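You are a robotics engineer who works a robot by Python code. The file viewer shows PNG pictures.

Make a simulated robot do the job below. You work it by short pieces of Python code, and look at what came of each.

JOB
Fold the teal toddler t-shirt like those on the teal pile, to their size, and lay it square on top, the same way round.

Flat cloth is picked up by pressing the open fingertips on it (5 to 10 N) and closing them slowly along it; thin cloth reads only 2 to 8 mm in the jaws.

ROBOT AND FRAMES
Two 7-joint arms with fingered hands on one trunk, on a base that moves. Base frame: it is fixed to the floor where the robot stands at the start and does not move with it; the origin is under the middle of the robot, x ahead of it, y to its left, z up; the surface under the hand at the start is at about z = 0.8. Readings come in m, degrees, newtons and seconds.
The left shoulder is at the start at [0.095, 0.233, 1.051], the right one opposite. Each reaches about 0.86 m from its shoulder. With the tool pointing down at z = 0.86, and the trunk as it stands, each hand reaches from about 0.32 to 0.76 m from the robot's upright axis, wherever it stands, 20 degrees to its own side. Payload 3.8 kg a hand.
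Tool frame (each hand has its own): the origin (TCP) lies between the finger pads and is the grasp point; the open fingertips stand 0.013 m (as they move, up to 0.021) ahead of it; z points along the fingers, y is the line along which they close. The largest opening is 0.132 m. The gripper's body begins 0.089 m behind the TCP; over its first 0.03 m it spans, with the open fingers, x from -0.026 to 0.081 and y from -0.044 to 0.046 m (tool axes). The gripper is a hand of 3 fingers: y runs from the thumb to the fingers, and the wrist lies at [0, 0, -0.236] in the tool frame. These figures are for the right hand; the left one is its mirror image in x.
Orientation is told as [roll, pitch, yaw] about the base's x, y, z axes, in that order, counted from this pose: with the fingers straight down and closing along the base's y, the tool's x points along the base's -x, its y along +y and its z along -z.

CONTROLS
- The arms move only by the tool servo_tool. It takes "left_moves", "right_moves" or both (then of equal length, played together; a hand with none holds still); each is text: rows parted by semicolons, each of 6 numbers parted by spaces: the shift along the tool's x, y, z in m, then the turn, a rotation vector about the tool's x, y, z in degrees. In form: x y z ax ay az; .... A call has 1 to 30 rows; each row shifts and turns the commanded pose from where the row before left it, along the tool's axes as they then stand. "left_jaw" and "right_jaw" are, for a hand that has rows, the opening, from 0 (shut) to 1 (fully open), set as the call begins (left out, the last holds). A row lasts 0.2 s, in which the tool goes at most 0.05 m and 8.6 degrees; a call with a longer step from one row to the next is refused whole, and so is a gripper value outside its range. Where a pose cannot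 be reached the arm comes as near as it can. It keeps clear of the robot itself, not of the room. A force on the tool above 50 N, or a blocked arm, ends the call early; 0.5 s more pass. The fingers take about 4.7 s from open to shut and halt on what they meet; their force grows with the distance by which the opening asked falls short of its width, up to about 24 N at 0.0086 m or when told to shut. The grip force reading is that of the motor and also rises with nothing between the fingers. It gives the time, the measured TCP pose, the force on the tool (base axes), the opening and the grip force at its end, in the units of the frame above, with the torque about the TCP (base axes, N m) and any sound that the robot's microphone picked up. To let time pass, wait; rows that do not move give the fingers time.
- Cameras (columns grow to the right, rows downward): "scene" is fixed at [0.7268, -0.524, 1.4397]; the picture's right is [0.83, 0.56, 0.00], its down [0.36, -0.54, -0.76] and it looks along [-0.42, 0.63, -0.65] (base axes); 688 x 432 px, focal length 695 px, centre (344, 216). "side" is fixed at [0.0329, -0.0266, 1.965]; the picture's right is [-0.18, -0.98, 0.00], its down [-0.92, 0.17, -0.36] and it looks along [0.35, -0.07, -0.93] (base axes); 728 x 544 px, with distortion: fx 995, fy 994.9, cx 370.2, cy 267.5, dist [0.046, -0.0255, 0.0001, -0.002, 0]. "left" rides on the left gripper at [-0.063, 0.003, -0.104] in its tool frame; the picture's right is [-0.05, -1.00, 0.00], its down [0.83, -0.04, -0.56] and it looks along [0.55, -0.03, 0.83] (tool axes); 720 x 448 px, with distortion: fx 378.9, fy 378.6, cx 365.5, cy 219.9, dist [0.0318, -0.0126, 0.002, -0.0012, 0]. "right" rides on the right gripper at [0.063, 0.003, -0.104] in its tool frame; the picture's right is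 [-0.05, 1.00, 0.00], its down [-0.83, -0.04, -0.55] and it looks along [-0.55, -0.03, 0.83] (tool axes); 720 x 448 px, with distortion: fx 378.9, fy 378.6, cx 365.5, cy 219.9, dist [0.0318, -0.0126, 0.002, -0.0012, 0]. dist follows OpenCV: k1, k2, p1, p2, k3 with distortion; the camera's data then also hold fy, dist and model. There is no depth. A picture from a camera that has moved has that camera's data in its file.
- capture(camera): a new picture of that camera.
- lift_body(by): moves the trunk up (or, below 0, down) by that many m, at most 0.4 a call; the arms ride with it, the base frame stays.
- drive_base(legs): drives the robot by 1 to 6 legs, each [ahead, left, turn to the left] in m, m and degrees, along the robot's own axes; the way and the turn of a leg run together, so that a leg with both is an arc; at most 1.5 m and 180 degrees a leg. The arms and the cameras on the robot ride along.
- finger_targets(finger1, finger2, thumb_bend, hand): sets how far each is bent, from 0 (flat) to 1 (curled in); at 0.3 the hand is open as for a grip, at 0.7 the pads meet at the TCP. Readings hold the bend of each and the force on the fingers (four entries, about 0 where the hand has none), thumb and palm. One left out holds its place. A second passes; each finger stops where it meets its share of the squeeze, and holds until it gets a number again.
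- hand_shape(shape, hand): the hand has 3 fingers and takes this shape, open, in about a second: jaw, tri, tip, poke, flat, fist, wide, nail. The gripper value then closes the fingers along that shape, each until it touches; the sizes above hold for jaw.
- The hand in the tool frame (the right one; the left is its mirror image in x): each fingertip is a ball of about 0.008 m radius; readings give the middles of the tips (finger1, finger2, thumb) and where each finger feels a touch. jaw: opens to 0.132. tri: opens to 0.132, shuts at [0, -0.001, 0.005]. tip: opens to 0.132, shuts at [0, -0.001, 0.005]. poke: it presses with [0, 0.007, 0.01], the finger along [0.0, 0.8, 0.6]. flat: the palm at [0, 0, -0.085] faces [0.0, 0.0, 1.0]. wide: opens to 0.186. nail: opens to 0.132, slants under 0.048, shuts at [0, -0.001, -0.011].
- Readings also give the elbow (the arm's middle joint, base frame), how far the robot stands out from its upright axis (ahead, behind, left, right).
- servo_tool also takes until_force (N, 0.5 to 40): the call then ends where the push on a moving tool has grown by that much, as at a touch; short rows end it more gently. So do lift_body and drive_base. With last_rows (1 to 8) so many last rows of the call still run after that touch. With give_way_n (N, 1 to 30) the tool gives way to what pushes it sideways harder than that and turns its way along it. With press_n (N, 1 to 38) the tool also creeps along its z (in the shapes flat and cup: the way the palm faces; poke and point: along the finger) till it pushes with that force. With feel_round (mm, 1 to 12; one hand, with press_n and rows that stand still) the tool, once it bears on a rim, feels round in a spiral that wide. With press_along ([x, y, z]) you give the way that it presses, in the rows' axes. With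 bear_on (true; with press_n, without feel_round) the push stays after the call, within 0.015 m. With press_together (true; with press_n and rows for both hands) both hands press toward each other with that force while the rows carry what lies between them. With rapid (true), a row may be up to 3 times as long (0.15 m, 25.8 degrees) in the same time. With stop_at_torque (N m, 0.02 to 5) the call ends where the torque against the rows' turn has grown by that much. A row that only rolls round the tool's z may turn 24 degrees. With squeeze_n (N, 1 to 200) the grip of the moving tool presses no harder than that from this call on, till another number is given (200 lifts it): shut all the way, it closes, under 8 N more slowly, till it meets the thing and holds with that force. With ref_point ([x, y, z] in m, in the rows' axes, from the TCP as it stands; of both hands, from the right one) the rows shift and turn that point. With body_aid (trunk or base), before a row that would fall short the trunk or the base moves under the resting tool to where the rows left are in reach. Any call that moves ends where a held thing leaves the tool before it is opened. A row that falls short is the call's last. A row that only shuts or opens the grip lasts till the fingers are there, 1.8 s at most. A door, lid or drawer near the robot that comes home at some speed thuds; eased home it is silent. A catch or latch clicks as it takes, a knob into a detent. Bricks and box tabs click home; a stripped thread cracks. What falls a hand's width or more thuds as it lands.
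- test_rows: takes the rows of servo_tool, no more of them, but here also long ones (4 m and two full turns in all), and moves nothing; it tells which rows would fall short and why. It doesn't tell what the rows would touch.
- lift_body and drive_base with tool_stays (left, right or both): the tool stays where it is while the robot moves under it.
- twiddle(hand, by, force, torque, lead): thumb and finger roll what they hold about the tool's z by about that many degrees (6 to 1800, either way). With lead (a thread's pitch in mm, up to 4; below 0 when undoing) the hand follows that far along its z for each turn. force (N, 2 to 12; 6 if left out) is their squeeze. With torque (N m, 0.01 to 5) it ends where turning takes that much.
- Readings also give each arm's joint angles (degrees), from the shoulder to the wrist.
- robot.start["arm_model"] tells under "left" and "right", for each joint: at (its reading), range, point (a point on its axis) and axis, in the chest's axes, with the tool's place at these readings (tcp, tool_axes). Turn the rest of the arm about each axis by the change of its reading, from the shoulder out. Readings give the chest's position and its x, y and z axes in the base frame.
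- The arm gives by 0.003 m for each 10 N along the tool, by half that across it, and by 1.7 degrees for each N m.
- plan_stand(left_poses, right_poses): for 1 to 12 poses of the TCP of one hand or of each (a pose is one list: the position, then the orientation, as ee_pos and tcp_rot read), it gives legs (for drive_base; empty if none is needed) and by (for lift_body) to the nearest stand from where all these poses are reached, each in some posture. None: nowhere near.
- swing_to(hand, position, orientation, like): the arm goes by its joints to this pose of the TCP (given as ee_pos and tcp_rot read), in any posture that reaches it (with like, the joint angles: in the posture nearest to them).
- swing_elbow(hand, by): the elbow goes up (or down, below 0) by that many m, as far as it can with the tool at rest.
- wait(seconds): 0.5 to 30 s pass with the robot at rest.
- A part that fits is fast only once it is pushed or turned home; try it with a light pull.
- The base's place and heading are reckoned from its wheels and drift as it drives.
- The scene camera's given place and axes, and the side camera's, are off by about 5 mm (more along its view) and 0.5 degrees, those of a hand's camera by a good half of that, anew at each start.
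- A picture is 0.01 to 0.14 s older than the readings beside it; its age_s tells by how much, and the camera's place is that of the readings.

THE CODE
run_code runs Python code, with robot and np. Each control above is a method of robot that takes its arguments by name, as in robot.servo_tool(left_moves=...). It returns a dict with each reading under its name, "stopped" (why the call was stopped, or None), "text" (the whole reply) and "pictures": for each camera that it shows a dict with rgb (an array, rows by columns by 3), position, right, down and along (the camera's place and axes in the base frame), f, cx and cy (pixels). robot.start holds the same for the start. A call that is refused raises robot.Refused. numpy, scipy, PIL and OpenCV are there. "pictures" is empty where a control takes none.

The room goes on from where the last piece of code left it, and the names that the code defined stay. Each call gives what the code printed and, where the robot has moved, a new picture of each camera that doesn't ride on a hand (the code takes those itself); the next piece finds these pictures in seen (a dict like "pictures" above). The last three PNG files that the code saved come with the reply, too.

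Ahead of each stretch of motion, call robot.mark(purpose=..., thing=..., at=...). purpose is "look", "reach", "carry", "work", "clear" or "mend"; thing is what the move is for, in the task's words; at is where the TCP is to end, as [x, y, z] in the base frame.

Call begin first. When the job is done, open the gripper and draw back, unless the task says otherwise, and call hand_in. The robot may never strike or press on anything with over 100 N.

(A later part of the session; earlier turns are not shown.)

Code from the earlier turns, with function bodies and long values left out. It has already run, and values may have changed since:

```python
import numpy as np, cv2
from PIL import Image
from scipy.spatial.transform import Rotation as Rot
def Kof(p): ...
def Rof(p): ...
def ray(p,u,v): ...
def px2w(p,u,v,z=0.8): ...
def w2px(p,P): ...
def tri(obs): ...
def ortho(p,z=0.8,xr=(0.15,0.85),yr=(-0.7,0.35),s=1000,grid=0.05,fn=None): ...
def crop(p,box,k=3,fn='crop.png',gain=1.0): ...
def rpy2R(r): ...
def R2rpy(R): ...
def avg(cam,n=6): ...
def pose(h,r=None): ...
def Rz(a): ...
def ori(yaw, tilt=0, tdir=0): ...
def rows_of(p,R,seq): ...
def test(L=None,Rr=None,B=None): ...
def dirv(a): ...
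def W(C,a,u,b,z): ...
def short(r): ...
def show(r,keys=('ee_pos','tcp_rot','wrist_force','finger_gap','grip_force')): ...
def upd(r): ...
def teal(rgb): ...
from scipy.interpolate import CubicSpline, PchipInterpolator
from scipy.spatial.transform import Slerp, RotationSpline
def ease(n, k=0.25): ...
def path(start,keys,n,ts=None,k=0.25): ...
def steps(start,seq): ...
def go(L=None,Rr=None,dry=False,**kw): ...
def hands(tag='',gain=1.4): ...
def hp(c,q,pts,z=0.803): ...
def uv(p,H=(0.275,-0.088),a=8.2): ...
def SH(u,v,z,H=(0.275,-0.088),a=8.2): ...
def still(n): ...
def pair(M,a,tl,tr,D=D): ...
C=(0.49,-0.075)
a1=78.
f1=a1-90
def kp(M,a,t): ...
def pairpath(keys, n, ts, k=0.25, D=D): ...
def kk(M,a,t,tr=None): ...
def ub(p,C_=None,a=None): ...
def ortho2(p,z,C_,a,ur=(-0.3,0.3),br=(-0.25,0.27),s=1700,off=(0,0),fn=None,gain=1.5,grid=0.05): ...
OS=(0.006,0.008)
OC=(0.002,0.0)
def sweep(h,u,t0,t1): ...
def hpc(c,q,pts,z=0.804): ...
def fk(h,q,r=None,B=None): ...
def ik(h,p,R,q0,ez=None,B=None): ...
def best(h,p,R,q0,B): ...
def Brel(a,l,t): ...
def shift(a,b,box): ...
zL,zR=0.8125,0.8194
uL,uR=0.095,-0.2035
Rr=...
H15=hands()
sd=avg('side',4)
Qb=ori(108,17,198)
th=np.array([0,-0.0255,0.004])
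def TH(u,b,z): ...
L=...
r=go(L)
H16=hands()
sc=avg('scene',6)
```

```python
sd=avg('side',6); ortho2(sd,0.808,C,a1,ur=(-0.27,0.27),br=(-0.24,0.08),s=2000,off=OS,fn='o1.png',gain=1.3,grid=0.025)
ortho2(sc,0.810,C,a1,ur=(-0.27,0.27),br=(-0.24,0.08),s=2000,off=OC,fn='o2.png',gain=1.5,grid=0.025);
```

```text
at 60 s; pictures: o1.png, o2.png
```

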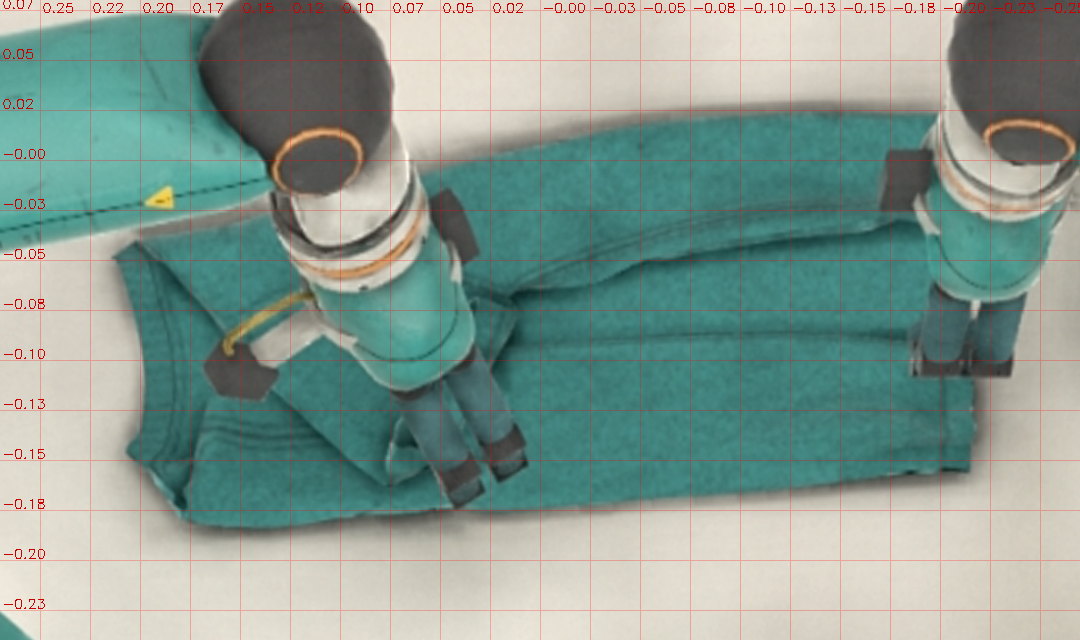

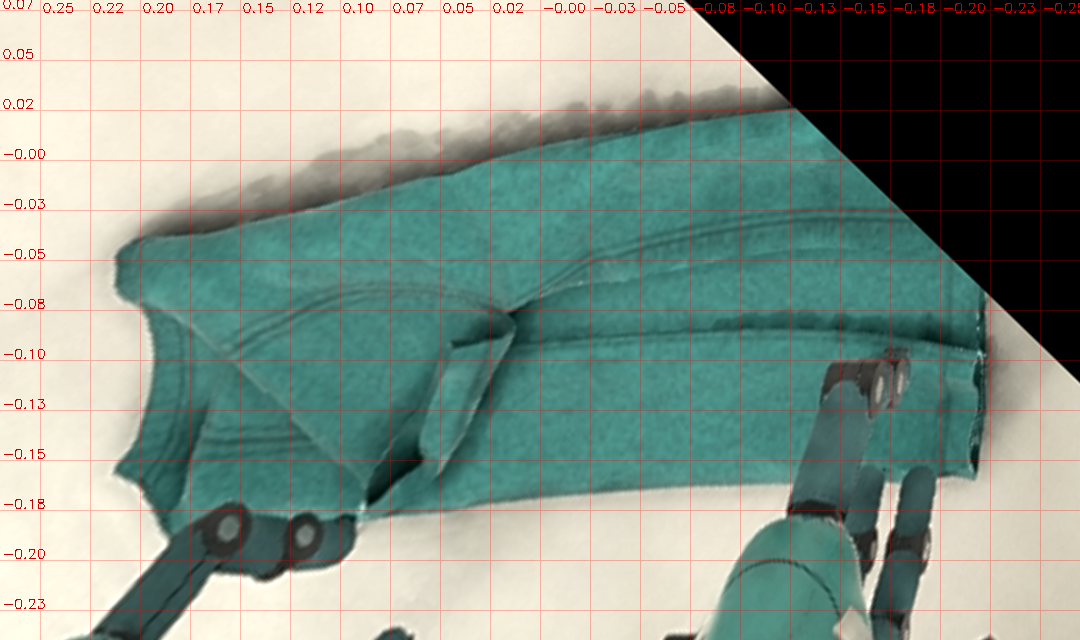

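```python
def Lp(u,v): return ((u+13+.5)/1.5-.5,(v+11+.5)/1.5-.5)
def Sc(u,v): return (320+(u+.5)/5-.5,190+(v+.5)/5-.5)
for a_,b_ in [((645,68),(104,237)),((663,137),(104,250)),((722,175),(160,350))]:
    X,e=tri([(H16['left'],*Lp(*a_)),(sc,*Sc(*b_))]); print(ub(X),X[2].round(4),e)
for nm,b_ in dict(crestmid=(48,340),crestlow=(135,562),freelow=(207,485),freemid=(160,360),top=(104,237)).items():
    print(nm,[ub(px2w(sc,*Sc(*b_),z)) for z in (0.815,0.823)])
for a_ in [(625,170),(640,235),(722,175),(750,275)]:
    print(a_,[ub(px2w(H16['left'],*Lp(*a_),z)) for z in (0.812,0.82)])
ortho2(H16['left'],0.815,C,a1,ur=(-0.05,0.2),br=(-0.22,0.0),s=4000,fn='o1.png',gain=1.5,grid=0.025)
ortho2(H16['right'],0.822,C,a1,ur=(-0.05,0.2),br=(-0.22,0.0),s=4000,fn='o2.png',gain=1.5,grid=0.025);
```

```text
[ 0.0729 -0.1631] 0.8302 [np.float64(0.0021), np.float64(0.0021)]
[ 0.0637 -0.1508] 0.8391 [np.float64(0.0002), np.float64(0.0002)]
[ 0.0613 -0.1288] 0.8205 [np.float64(0.001), np.float64(0.001)]
crestmid [array([ 0.0477, -0.1549]), array([ 0.0421, -0.1488])]
crestlow [array([ 0.01  , -0.0839]), array([ 0.0049, -0.0787])]
freelow [array([ 0.0407, -0.0899]), array([ 0.0352, -0.0846])]
freemid [array([ 0.0633, -0.1295]), array([ 0.0575, -0.1237])]
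top [array([ 0.0856, -0.1735]), array([ 0.0795, -0.1671])]
(625, 170) [array([ 0.0416, -0.1513]), array([ 0.0444, -0.1519])]
(640, 235) [array([ 0.0277, -0.1341]), array([ 0.0311, -0.1354])]
(722, 175) [array([ 0.0584, -0.1278]), array([ 0.0605, -0.1294])]
(750, 275) [array([ 0.0397, -0.0987]), array([ 0.0426, -0.1016])]
at 60 s; pictures: o1.png, o2.png
```

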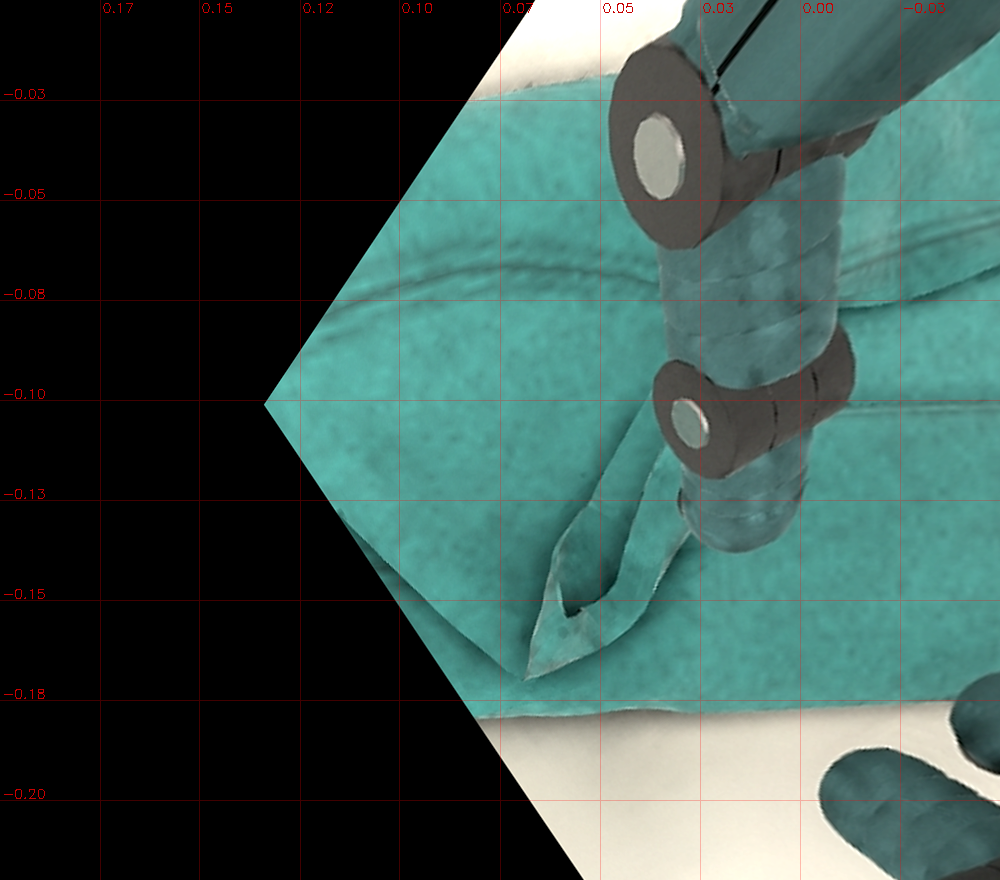

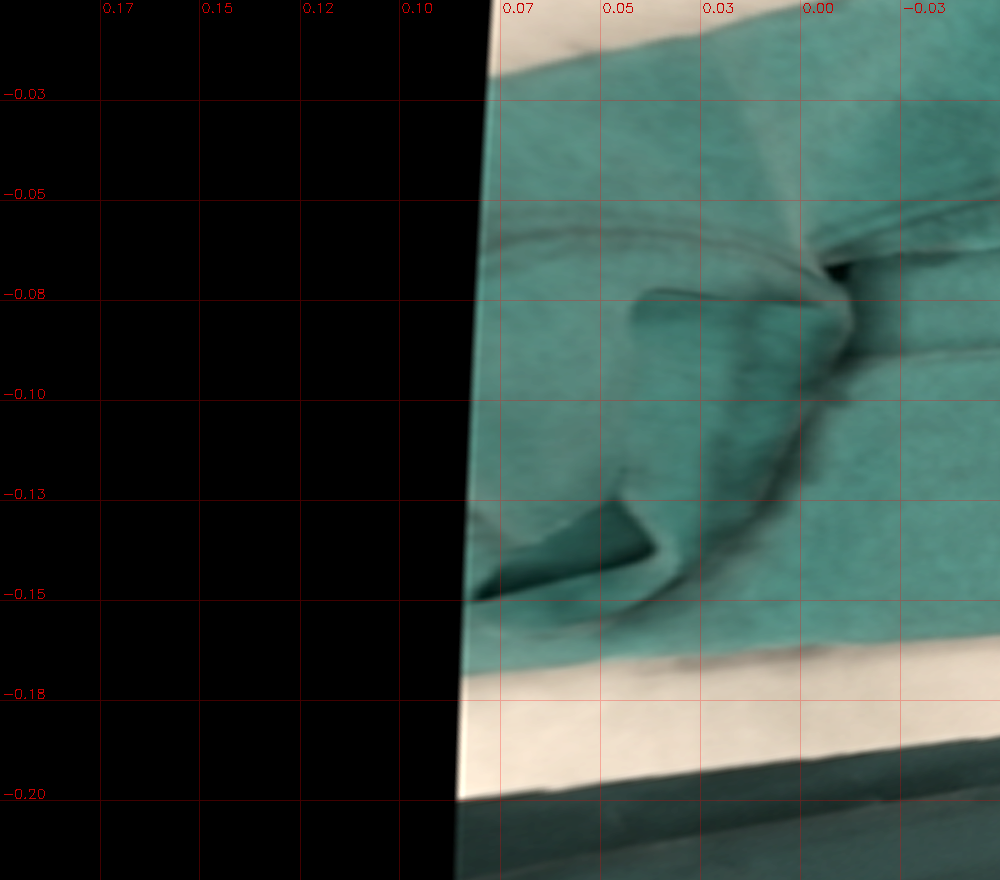

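```python
def path(start,keys,n,ts=None,k=0.25):
    ks=[start]+list(keys)
    ts=np.linspace(0,1,len(ks)) if ts is None else np.array([0]+list(ts),float)
    P=np.array([np.array(a,float) for a,_ in ks]); Rs=Rot.from_matrix([b for _,b in ks])
    s=np.clip(ease(n,k),0,1); g=Slerp(ts,Rs)
    if len(ks)>2:
        X=CubicSpline(ts,P,bc_type='natural')(s); X[:,2]=PchipInterpolator(ts,P[:,2])(s)   # no dip under the lowest key
    else: X=P[0]+np.outer(s,P[1]-P[0])
    return list(zip(X,g(s).as_matrix()))
Qm=ori(132,7,132)
L=path(pose('left'),[(W(C,a1,0.051,-0.138,0.862),Qm),(W(C,a1,0.051,-0.138,0.827),Qm)],9,[0.55,1])
go(L,dry=True)
robot.mark(purpose='mend',thing='teal toddler t-shirt',at=list(map(float,L[-1][0])))
r=go(L,left_jaw=0.31); print(r['left_joint angles'])
H17=hands()
sc=avg('scene',6); crop(sc,(270,150,490,330),5,'c1.png',1.7);
```

```text
left 9 [0.011 7.167]
every row is in reach
t 62.6 stopped None base [-0.0192, -0.0795, -24.9]
  left ee_pos=[0.365, 0.0031, 0.8265] tcp_rot=[0.1, -7.0, 131.9] wrist_force=[0.3, -0.3, 0.2] finger_gap=0.04 grip_force=0.0
  right ee_pos=[0.364, -0.2564, 0.8836] tcp_rot=[-0.3, -0.1, 77.9] wrist_force=[0.0, -0.2, -0.7] finger_gap=0.0338 grip_force=0.1
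  err left [-0.0006 -0.0005 -0.0005] 0.1
[-35.8, 129.1, 67.4, 136.9, -72.9, 74.1, 139.1]
at 63 s; pictures: scene, side, left.png, right.png, c1.png
```

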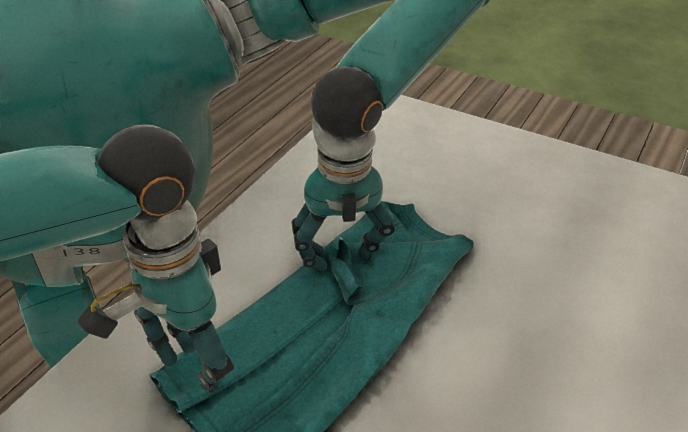

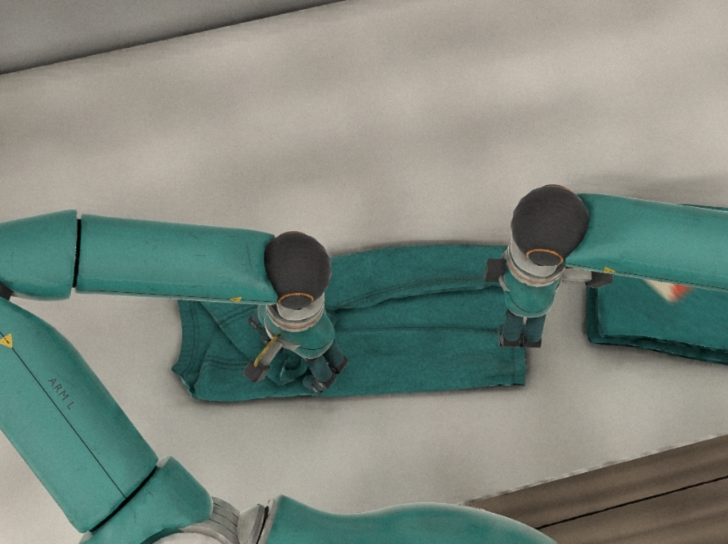

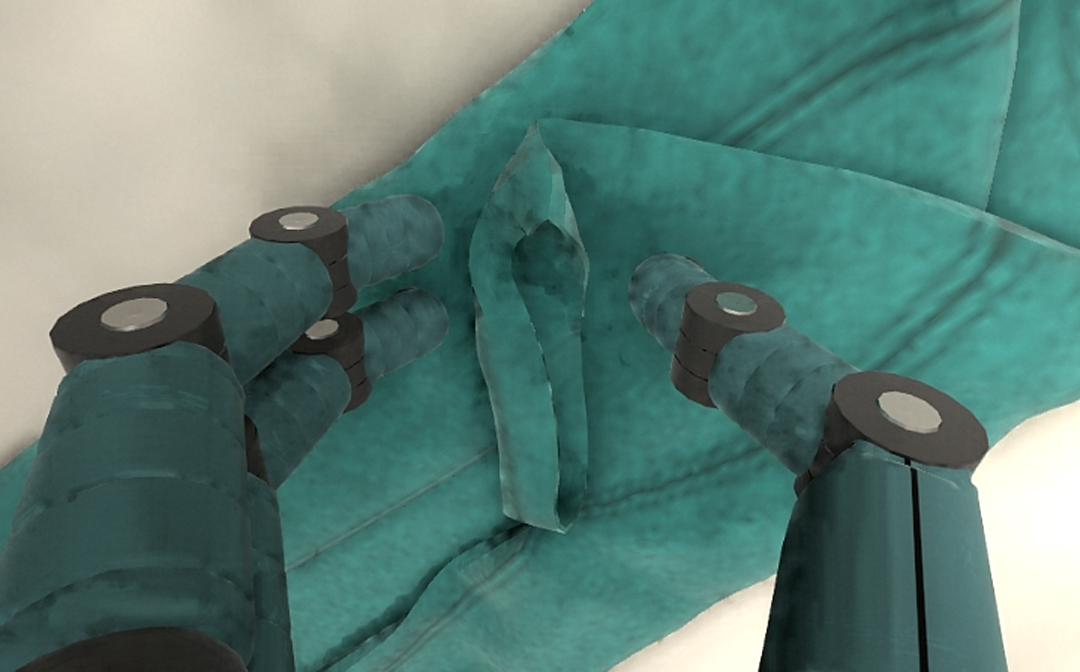

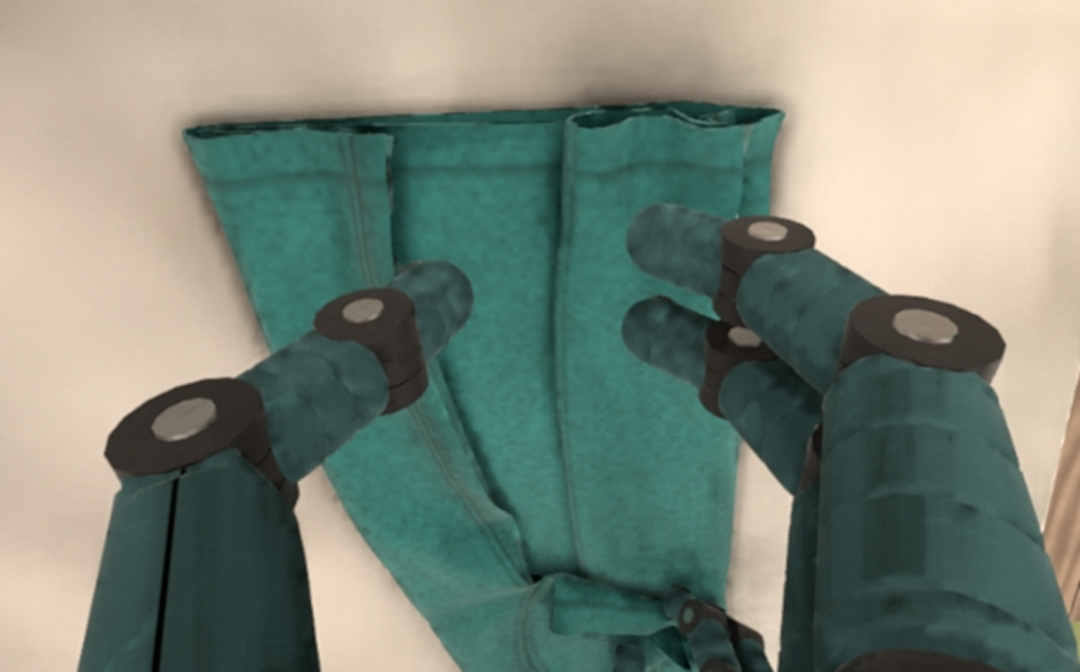

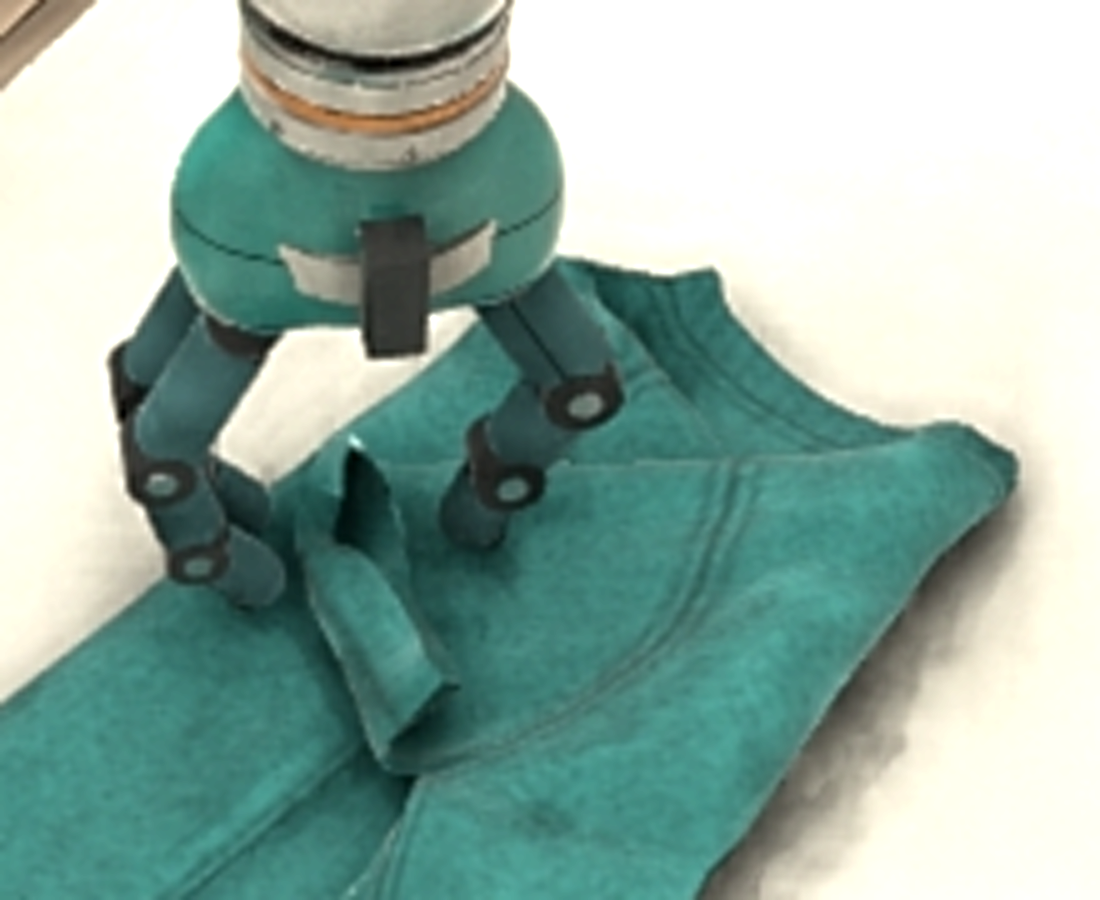

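```python
L=path(pose('left'),[(W(C,a1,0.051,-0.138,0.8245),Qm)],3); L+= [L[-1]]*6
r=go(L,left_jaw=0)
q=avg('left',2); Image.fromarray(np.clip(cv2.resize(q['rgb'],None,fx=1.5,fy=1.5)*1.4,0,255).astype(np.uint8)).save('c1.png')
L=path(pose('left'),[(W(C,a1,0.062,-0.112,0.875),ori(122,4,122))],6)
go(L,dry=True)
r=go(L)
H18=hands()
```

```text
t 66.6 stopped None base [-0.0192, -0.0795, -24.9]
  left ee_pos=[0.3659, 0.0036, 0.8255] tcp_rot=[0.1, -6.9, 131.8] wrist_force=[0.2, -0.1, 0.7] finger_gap=0.0 grip_force=24.2
  right ee_pos=[0.364, -0.2564, 0.8836] tcp_rot=[-0.2, -0.1, 77.9] wrist_force=[-0.2, -0.3, -0.5] finger_gap=0.0338 grip_force=0.3
  err left [0.0003 0.     0.001 ] 0.2
left 6 [0.011 2.059]
every row is in reach
t 68.2 stopped None base [-0.0192, -0.0795, -24.9]
  left ee_pos=[0.3933, 0.0085, 0.8749] tcp_rot=[-0.1, -4.4, 122.3] wrist_force=[0.4, -0.1, 0.1] finger_gap=0.0 grip_force=23.5
  right ee_pos=[0.364, -0.2565, 0.8836] tcp_rot=[-0.2, -0.1, 77.9] wrist_force=[-0.2, -0.4, -0.6] finger_gap=0.0338 grip_force=0.0
  err left [-0.     -0.0004 -0.0001] 0.5
at 68 s; pictures: scene, side, c1.png, left.png, right.png
```

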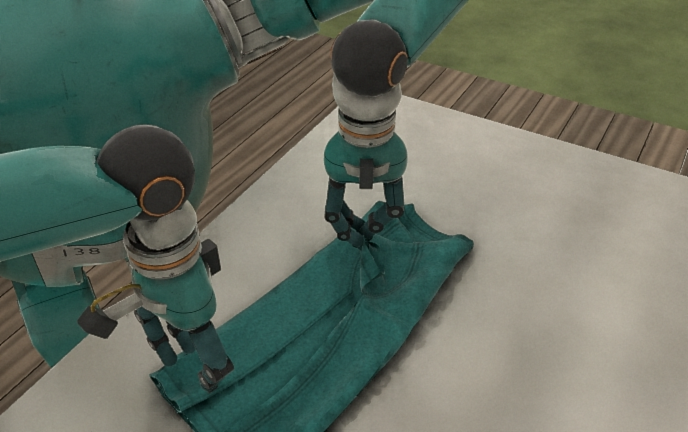

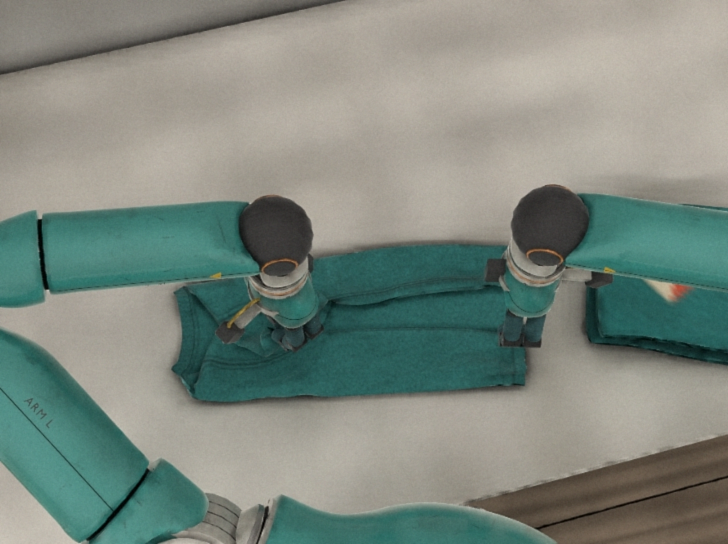

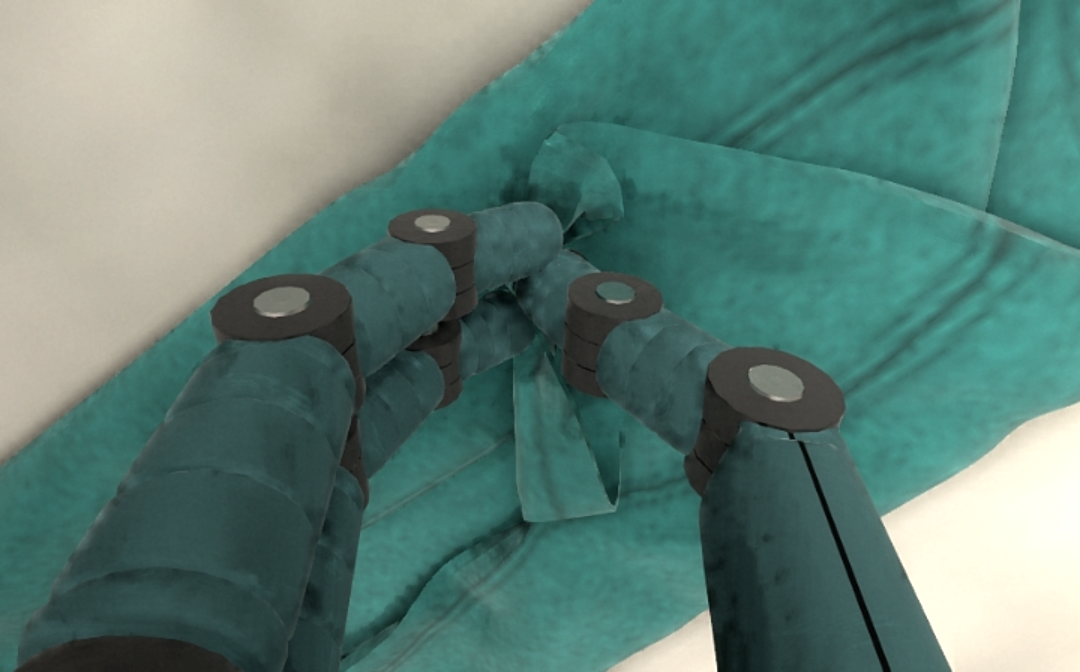

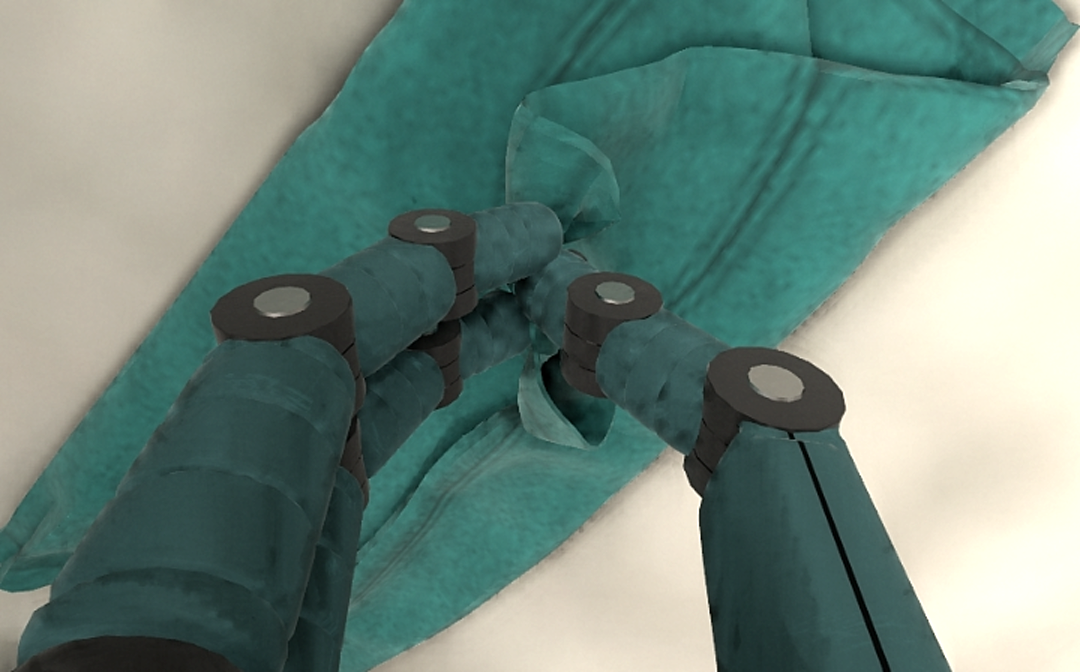

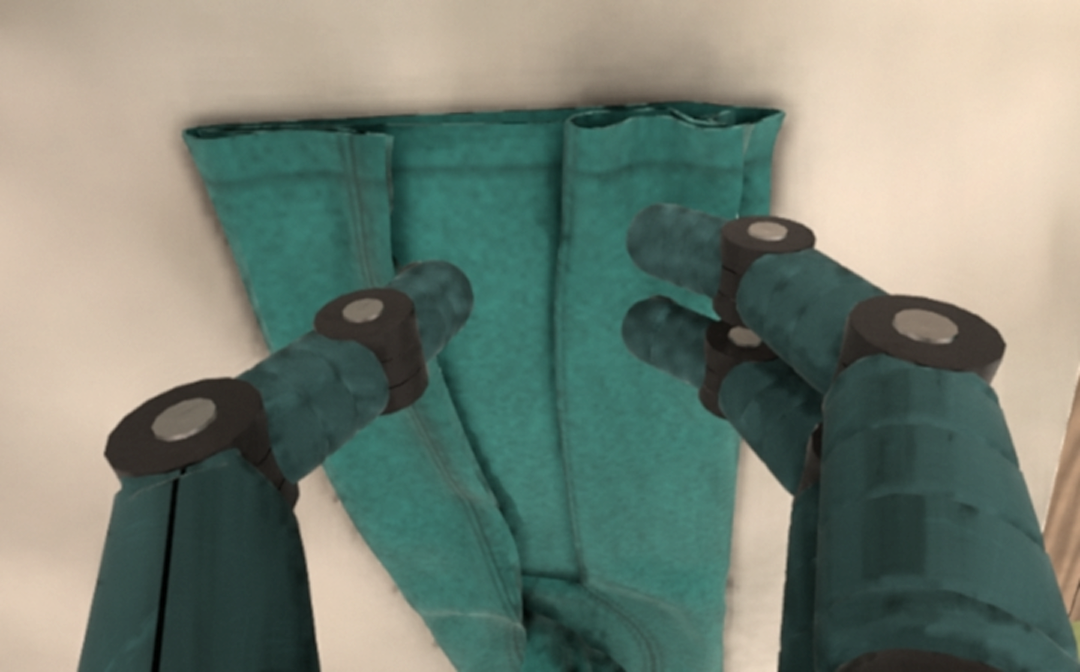

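```python
L=path(pose('left'),[(W(C,a1,0.078,-0.05,0.932),ori(104)),(W(C,a1,0.087,0.005,0.938),ori(86)),(W(C,a1,0.09,0.042,0.908),ori(74))],15,[0.42,0.72,1])
go(L,dry=True)
robot.mark(purpose='mend',thing='teal toddler t-shirt',at=list(map(float,L[-1][0])))
r=go(L)
H19=hands()
sd=avg('side',4); ortho2(sd,0.808,C,a1,ur=(-0.27,0.27),br=(-0.24,0.12),s=2000,off=OS,fn='o1.png',gain=1.3,grid=0.025);
```

```text
left 15 [0.017 4.878]
every row is in reach
t 71.8 stopped None base [-0.0192, -0.0795, -24.9]
  left ee_pos=[0.5498, 0.0047, 0.908] tcp_rot=[-0.3, -0.1, 73.9] wrist_force=[0.0, -0.2, -0.1] finger_gap=0.0 grip_force=24.1
  right ee_pos=[0.364, -0.2564, 0.8837] tcp_rot=[-0.3, -0.1, 77.9] wrist_force=[0.1, -0.3, -0.3] finger_gap=0.0338 grip_force=0.1
  err left [0.     0.0004 0.    ] 0.3
at 72 s; pictures: scene, side, left.png, right.png, o1.png
```

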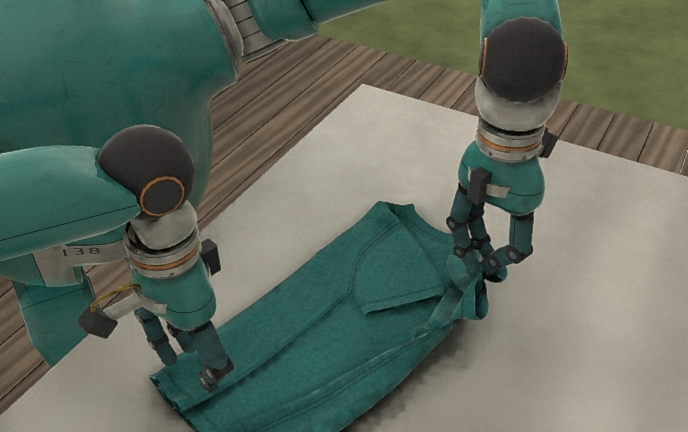

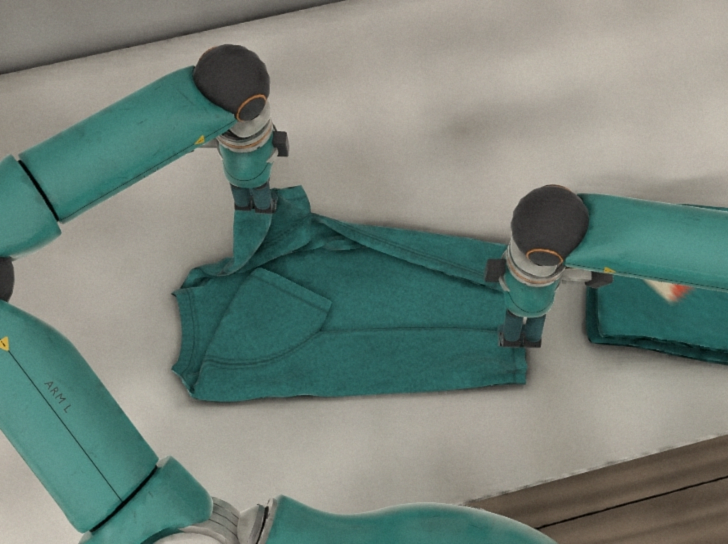

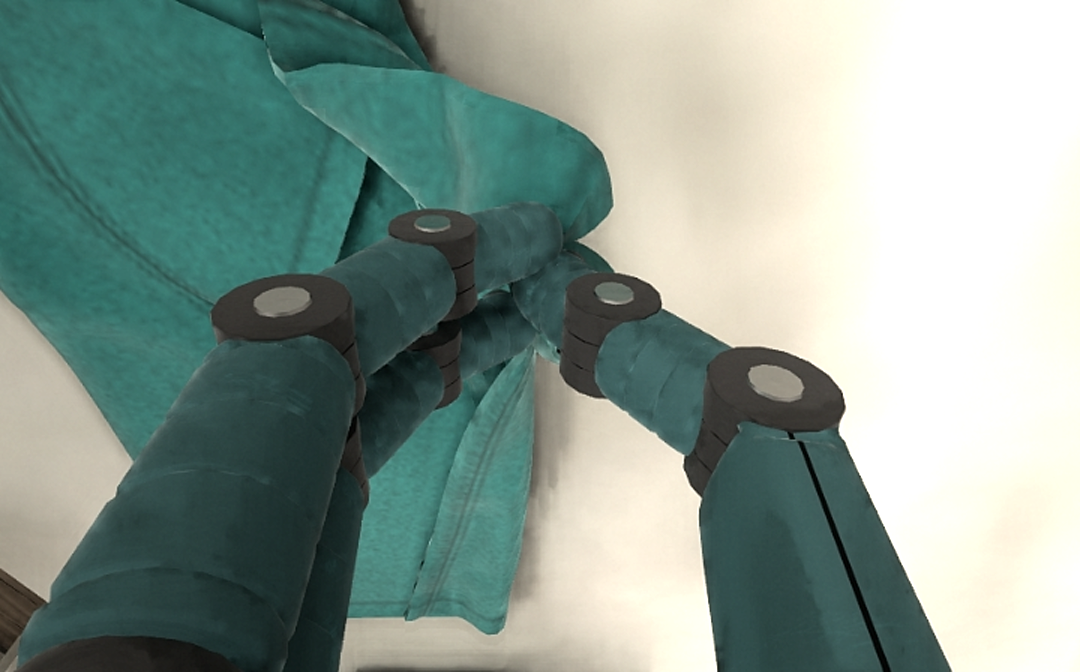

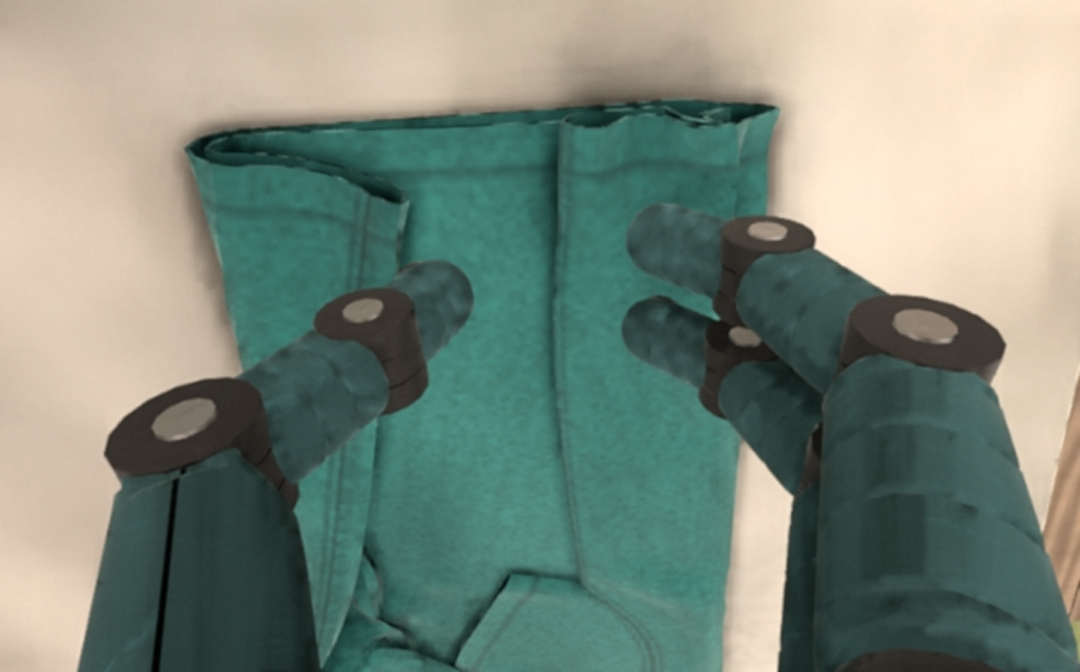

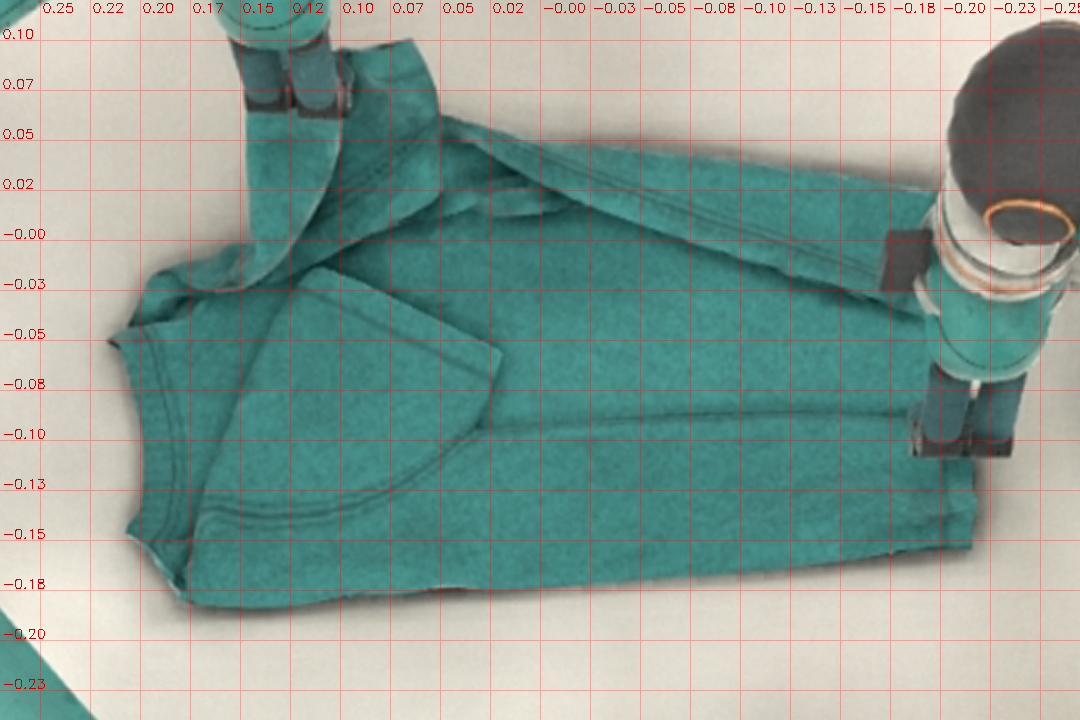

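```python
L=path(pose('left'),[(W(C,a1,0.09,-0.005,0.912),ori(86,4,f1)),(W(C,a1,0.088,-0.058,0.893),ori(100,6,f1)),(W(C,a1,0.087,-0.094,0.852),ori(112,5,f1))],14,[0.33,0.67,1])
go(L,dry=True)
robot.mark(purpose='mend',thing='teal toddler t-shirt',at=list(map(float,L[-1][0])))
r=go(L)
H20=hands()
sd=avg('side',4); sc=avg('scene',4)
a_=ortho2(sd,0.808,C,a1,ur=(-0.27,0.27),br=(-0.22,0.06),s=2000,off=OS,gain=1.3,grid=0.025)
b_=ortho2(sc,0.810,C,a1,ur=(-0.27,0.27),br=(-0.22,0.06),s=2000,off=OC,gain=1.5,grid=0.025)
Image.fromarray(np.vstack([a_,b_])).save('o1.png')
```

```text
left 14 [0.015 3.626]
every row is in reach
t 75.2 stopped None base [-0.0192, -0.0795, -24.9]
  left ee_pos=[0.4161, 0.0293, 0.8526] tcp_rot=[-3.9, 3.0, 111.8] wrist_force=[-0.1, -0.1, 0.0] finger_gap=0.0 grip_force=24.4
  right ee_pos=[0.364, -0.2564, 0.8836] tcp_rot=[-0.2, -0.1, 77.9] wrist_force=[0.1, -0.4, -0.4] finger_gap=0.0338 grip_force=0.2
  err left [-0.     -0.0003  0.0006] 0.3
at 75 s; pictures: scene, side, left.png, right.png, o1.png
```

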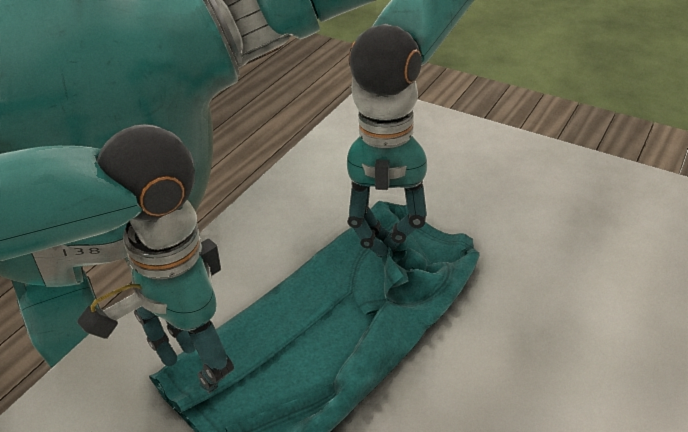

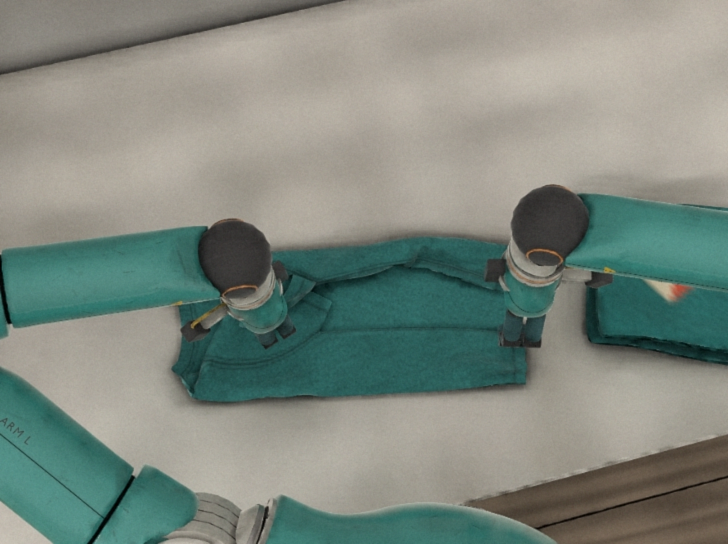

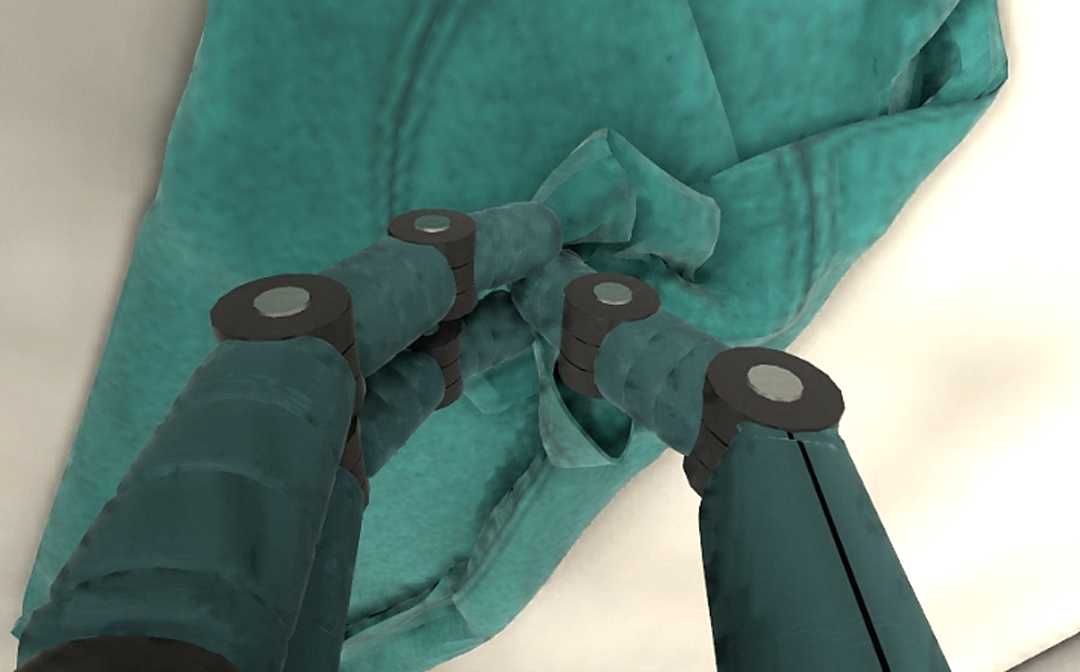

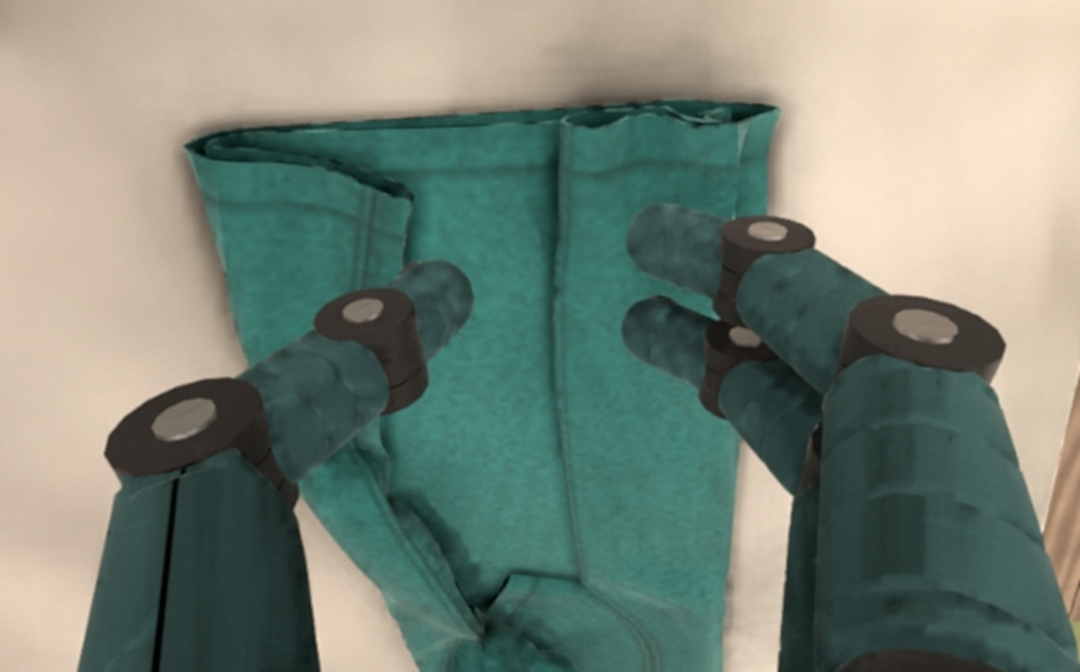

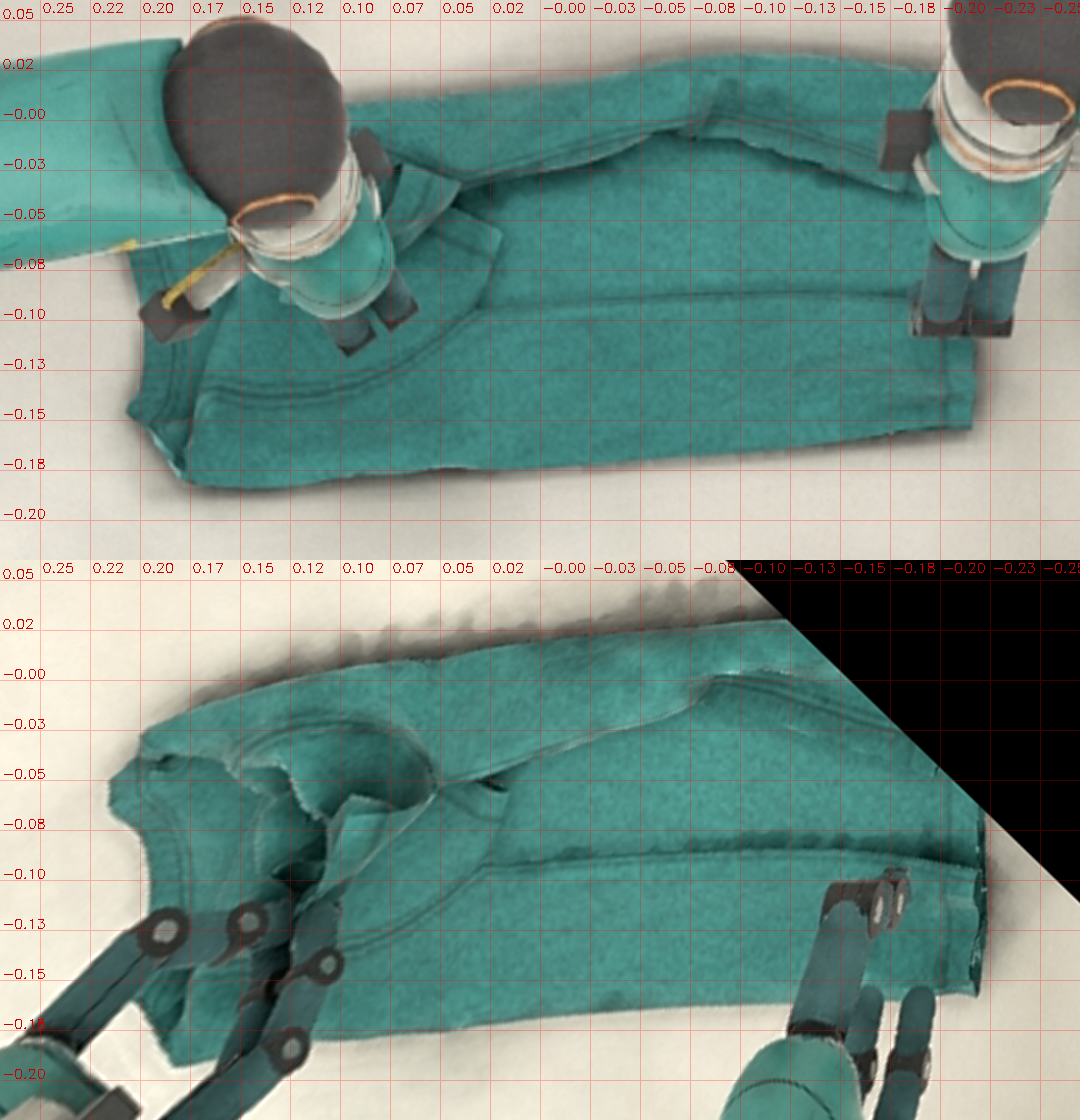

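```python
L=path(pose('left'),[(W(C,a1,0.097,-0.122,0.845),ori(108,0,f1))],6)
go(L,dry=True)
r=go(L)
def both(br=(-0.22,0.06),ur=(-0.27,0.27),z=0.808,fn='o1.png',C_=None,a=None):
    global sd,sc
    C_=C if C_ is None else C_; a=a1 if a is None else a
    sd=avg('side',4); sc=avg('scene',4)
    a_=ortho2(sd,z,C_,a,ur=ur,br=br,s=2000,off=OS,gain=1.3,grid=0.025)
    b_=ortho2(sc,z+0.002,C_,a,ur=ur,br=br,s=2000,off=OC,gain=1.5,grid=0.025)
    Image.fromarray(np.vstack([a_,b_])).save(fn)
H21=hands(); both(); print(r['left_joint angles'])
```

```text
left 6 [0.006 1.264]
every row is in reach
t 76.8 stopped None base [-0.0192, -0.0794, -24.9]
  left ee_pos=[0.3904, 0.0454, 0.8448] tcp_rot=[0.1, -0.1, 108.1] wrist_force=[0.1, -0.3, 0.0] finger_gap=0.0 grip_force=23.8
  right ee_pos=[0.364, -0.2565, 0.8836] tcp_rot=[-0.2, -0.1, 77.9] wrist_force=[-0.2, -0.6, -0.1] finger_gap=0.0338 grip_force=0.1
  err left [-0.0004  0.0002 -0.0002] 0.2
[-30.3, 113.4, 65.0, 140.3, -76.8, 77.8, 106.7]
at 77 s; pictures: scene, side, left.png, right.png, o1.png
```

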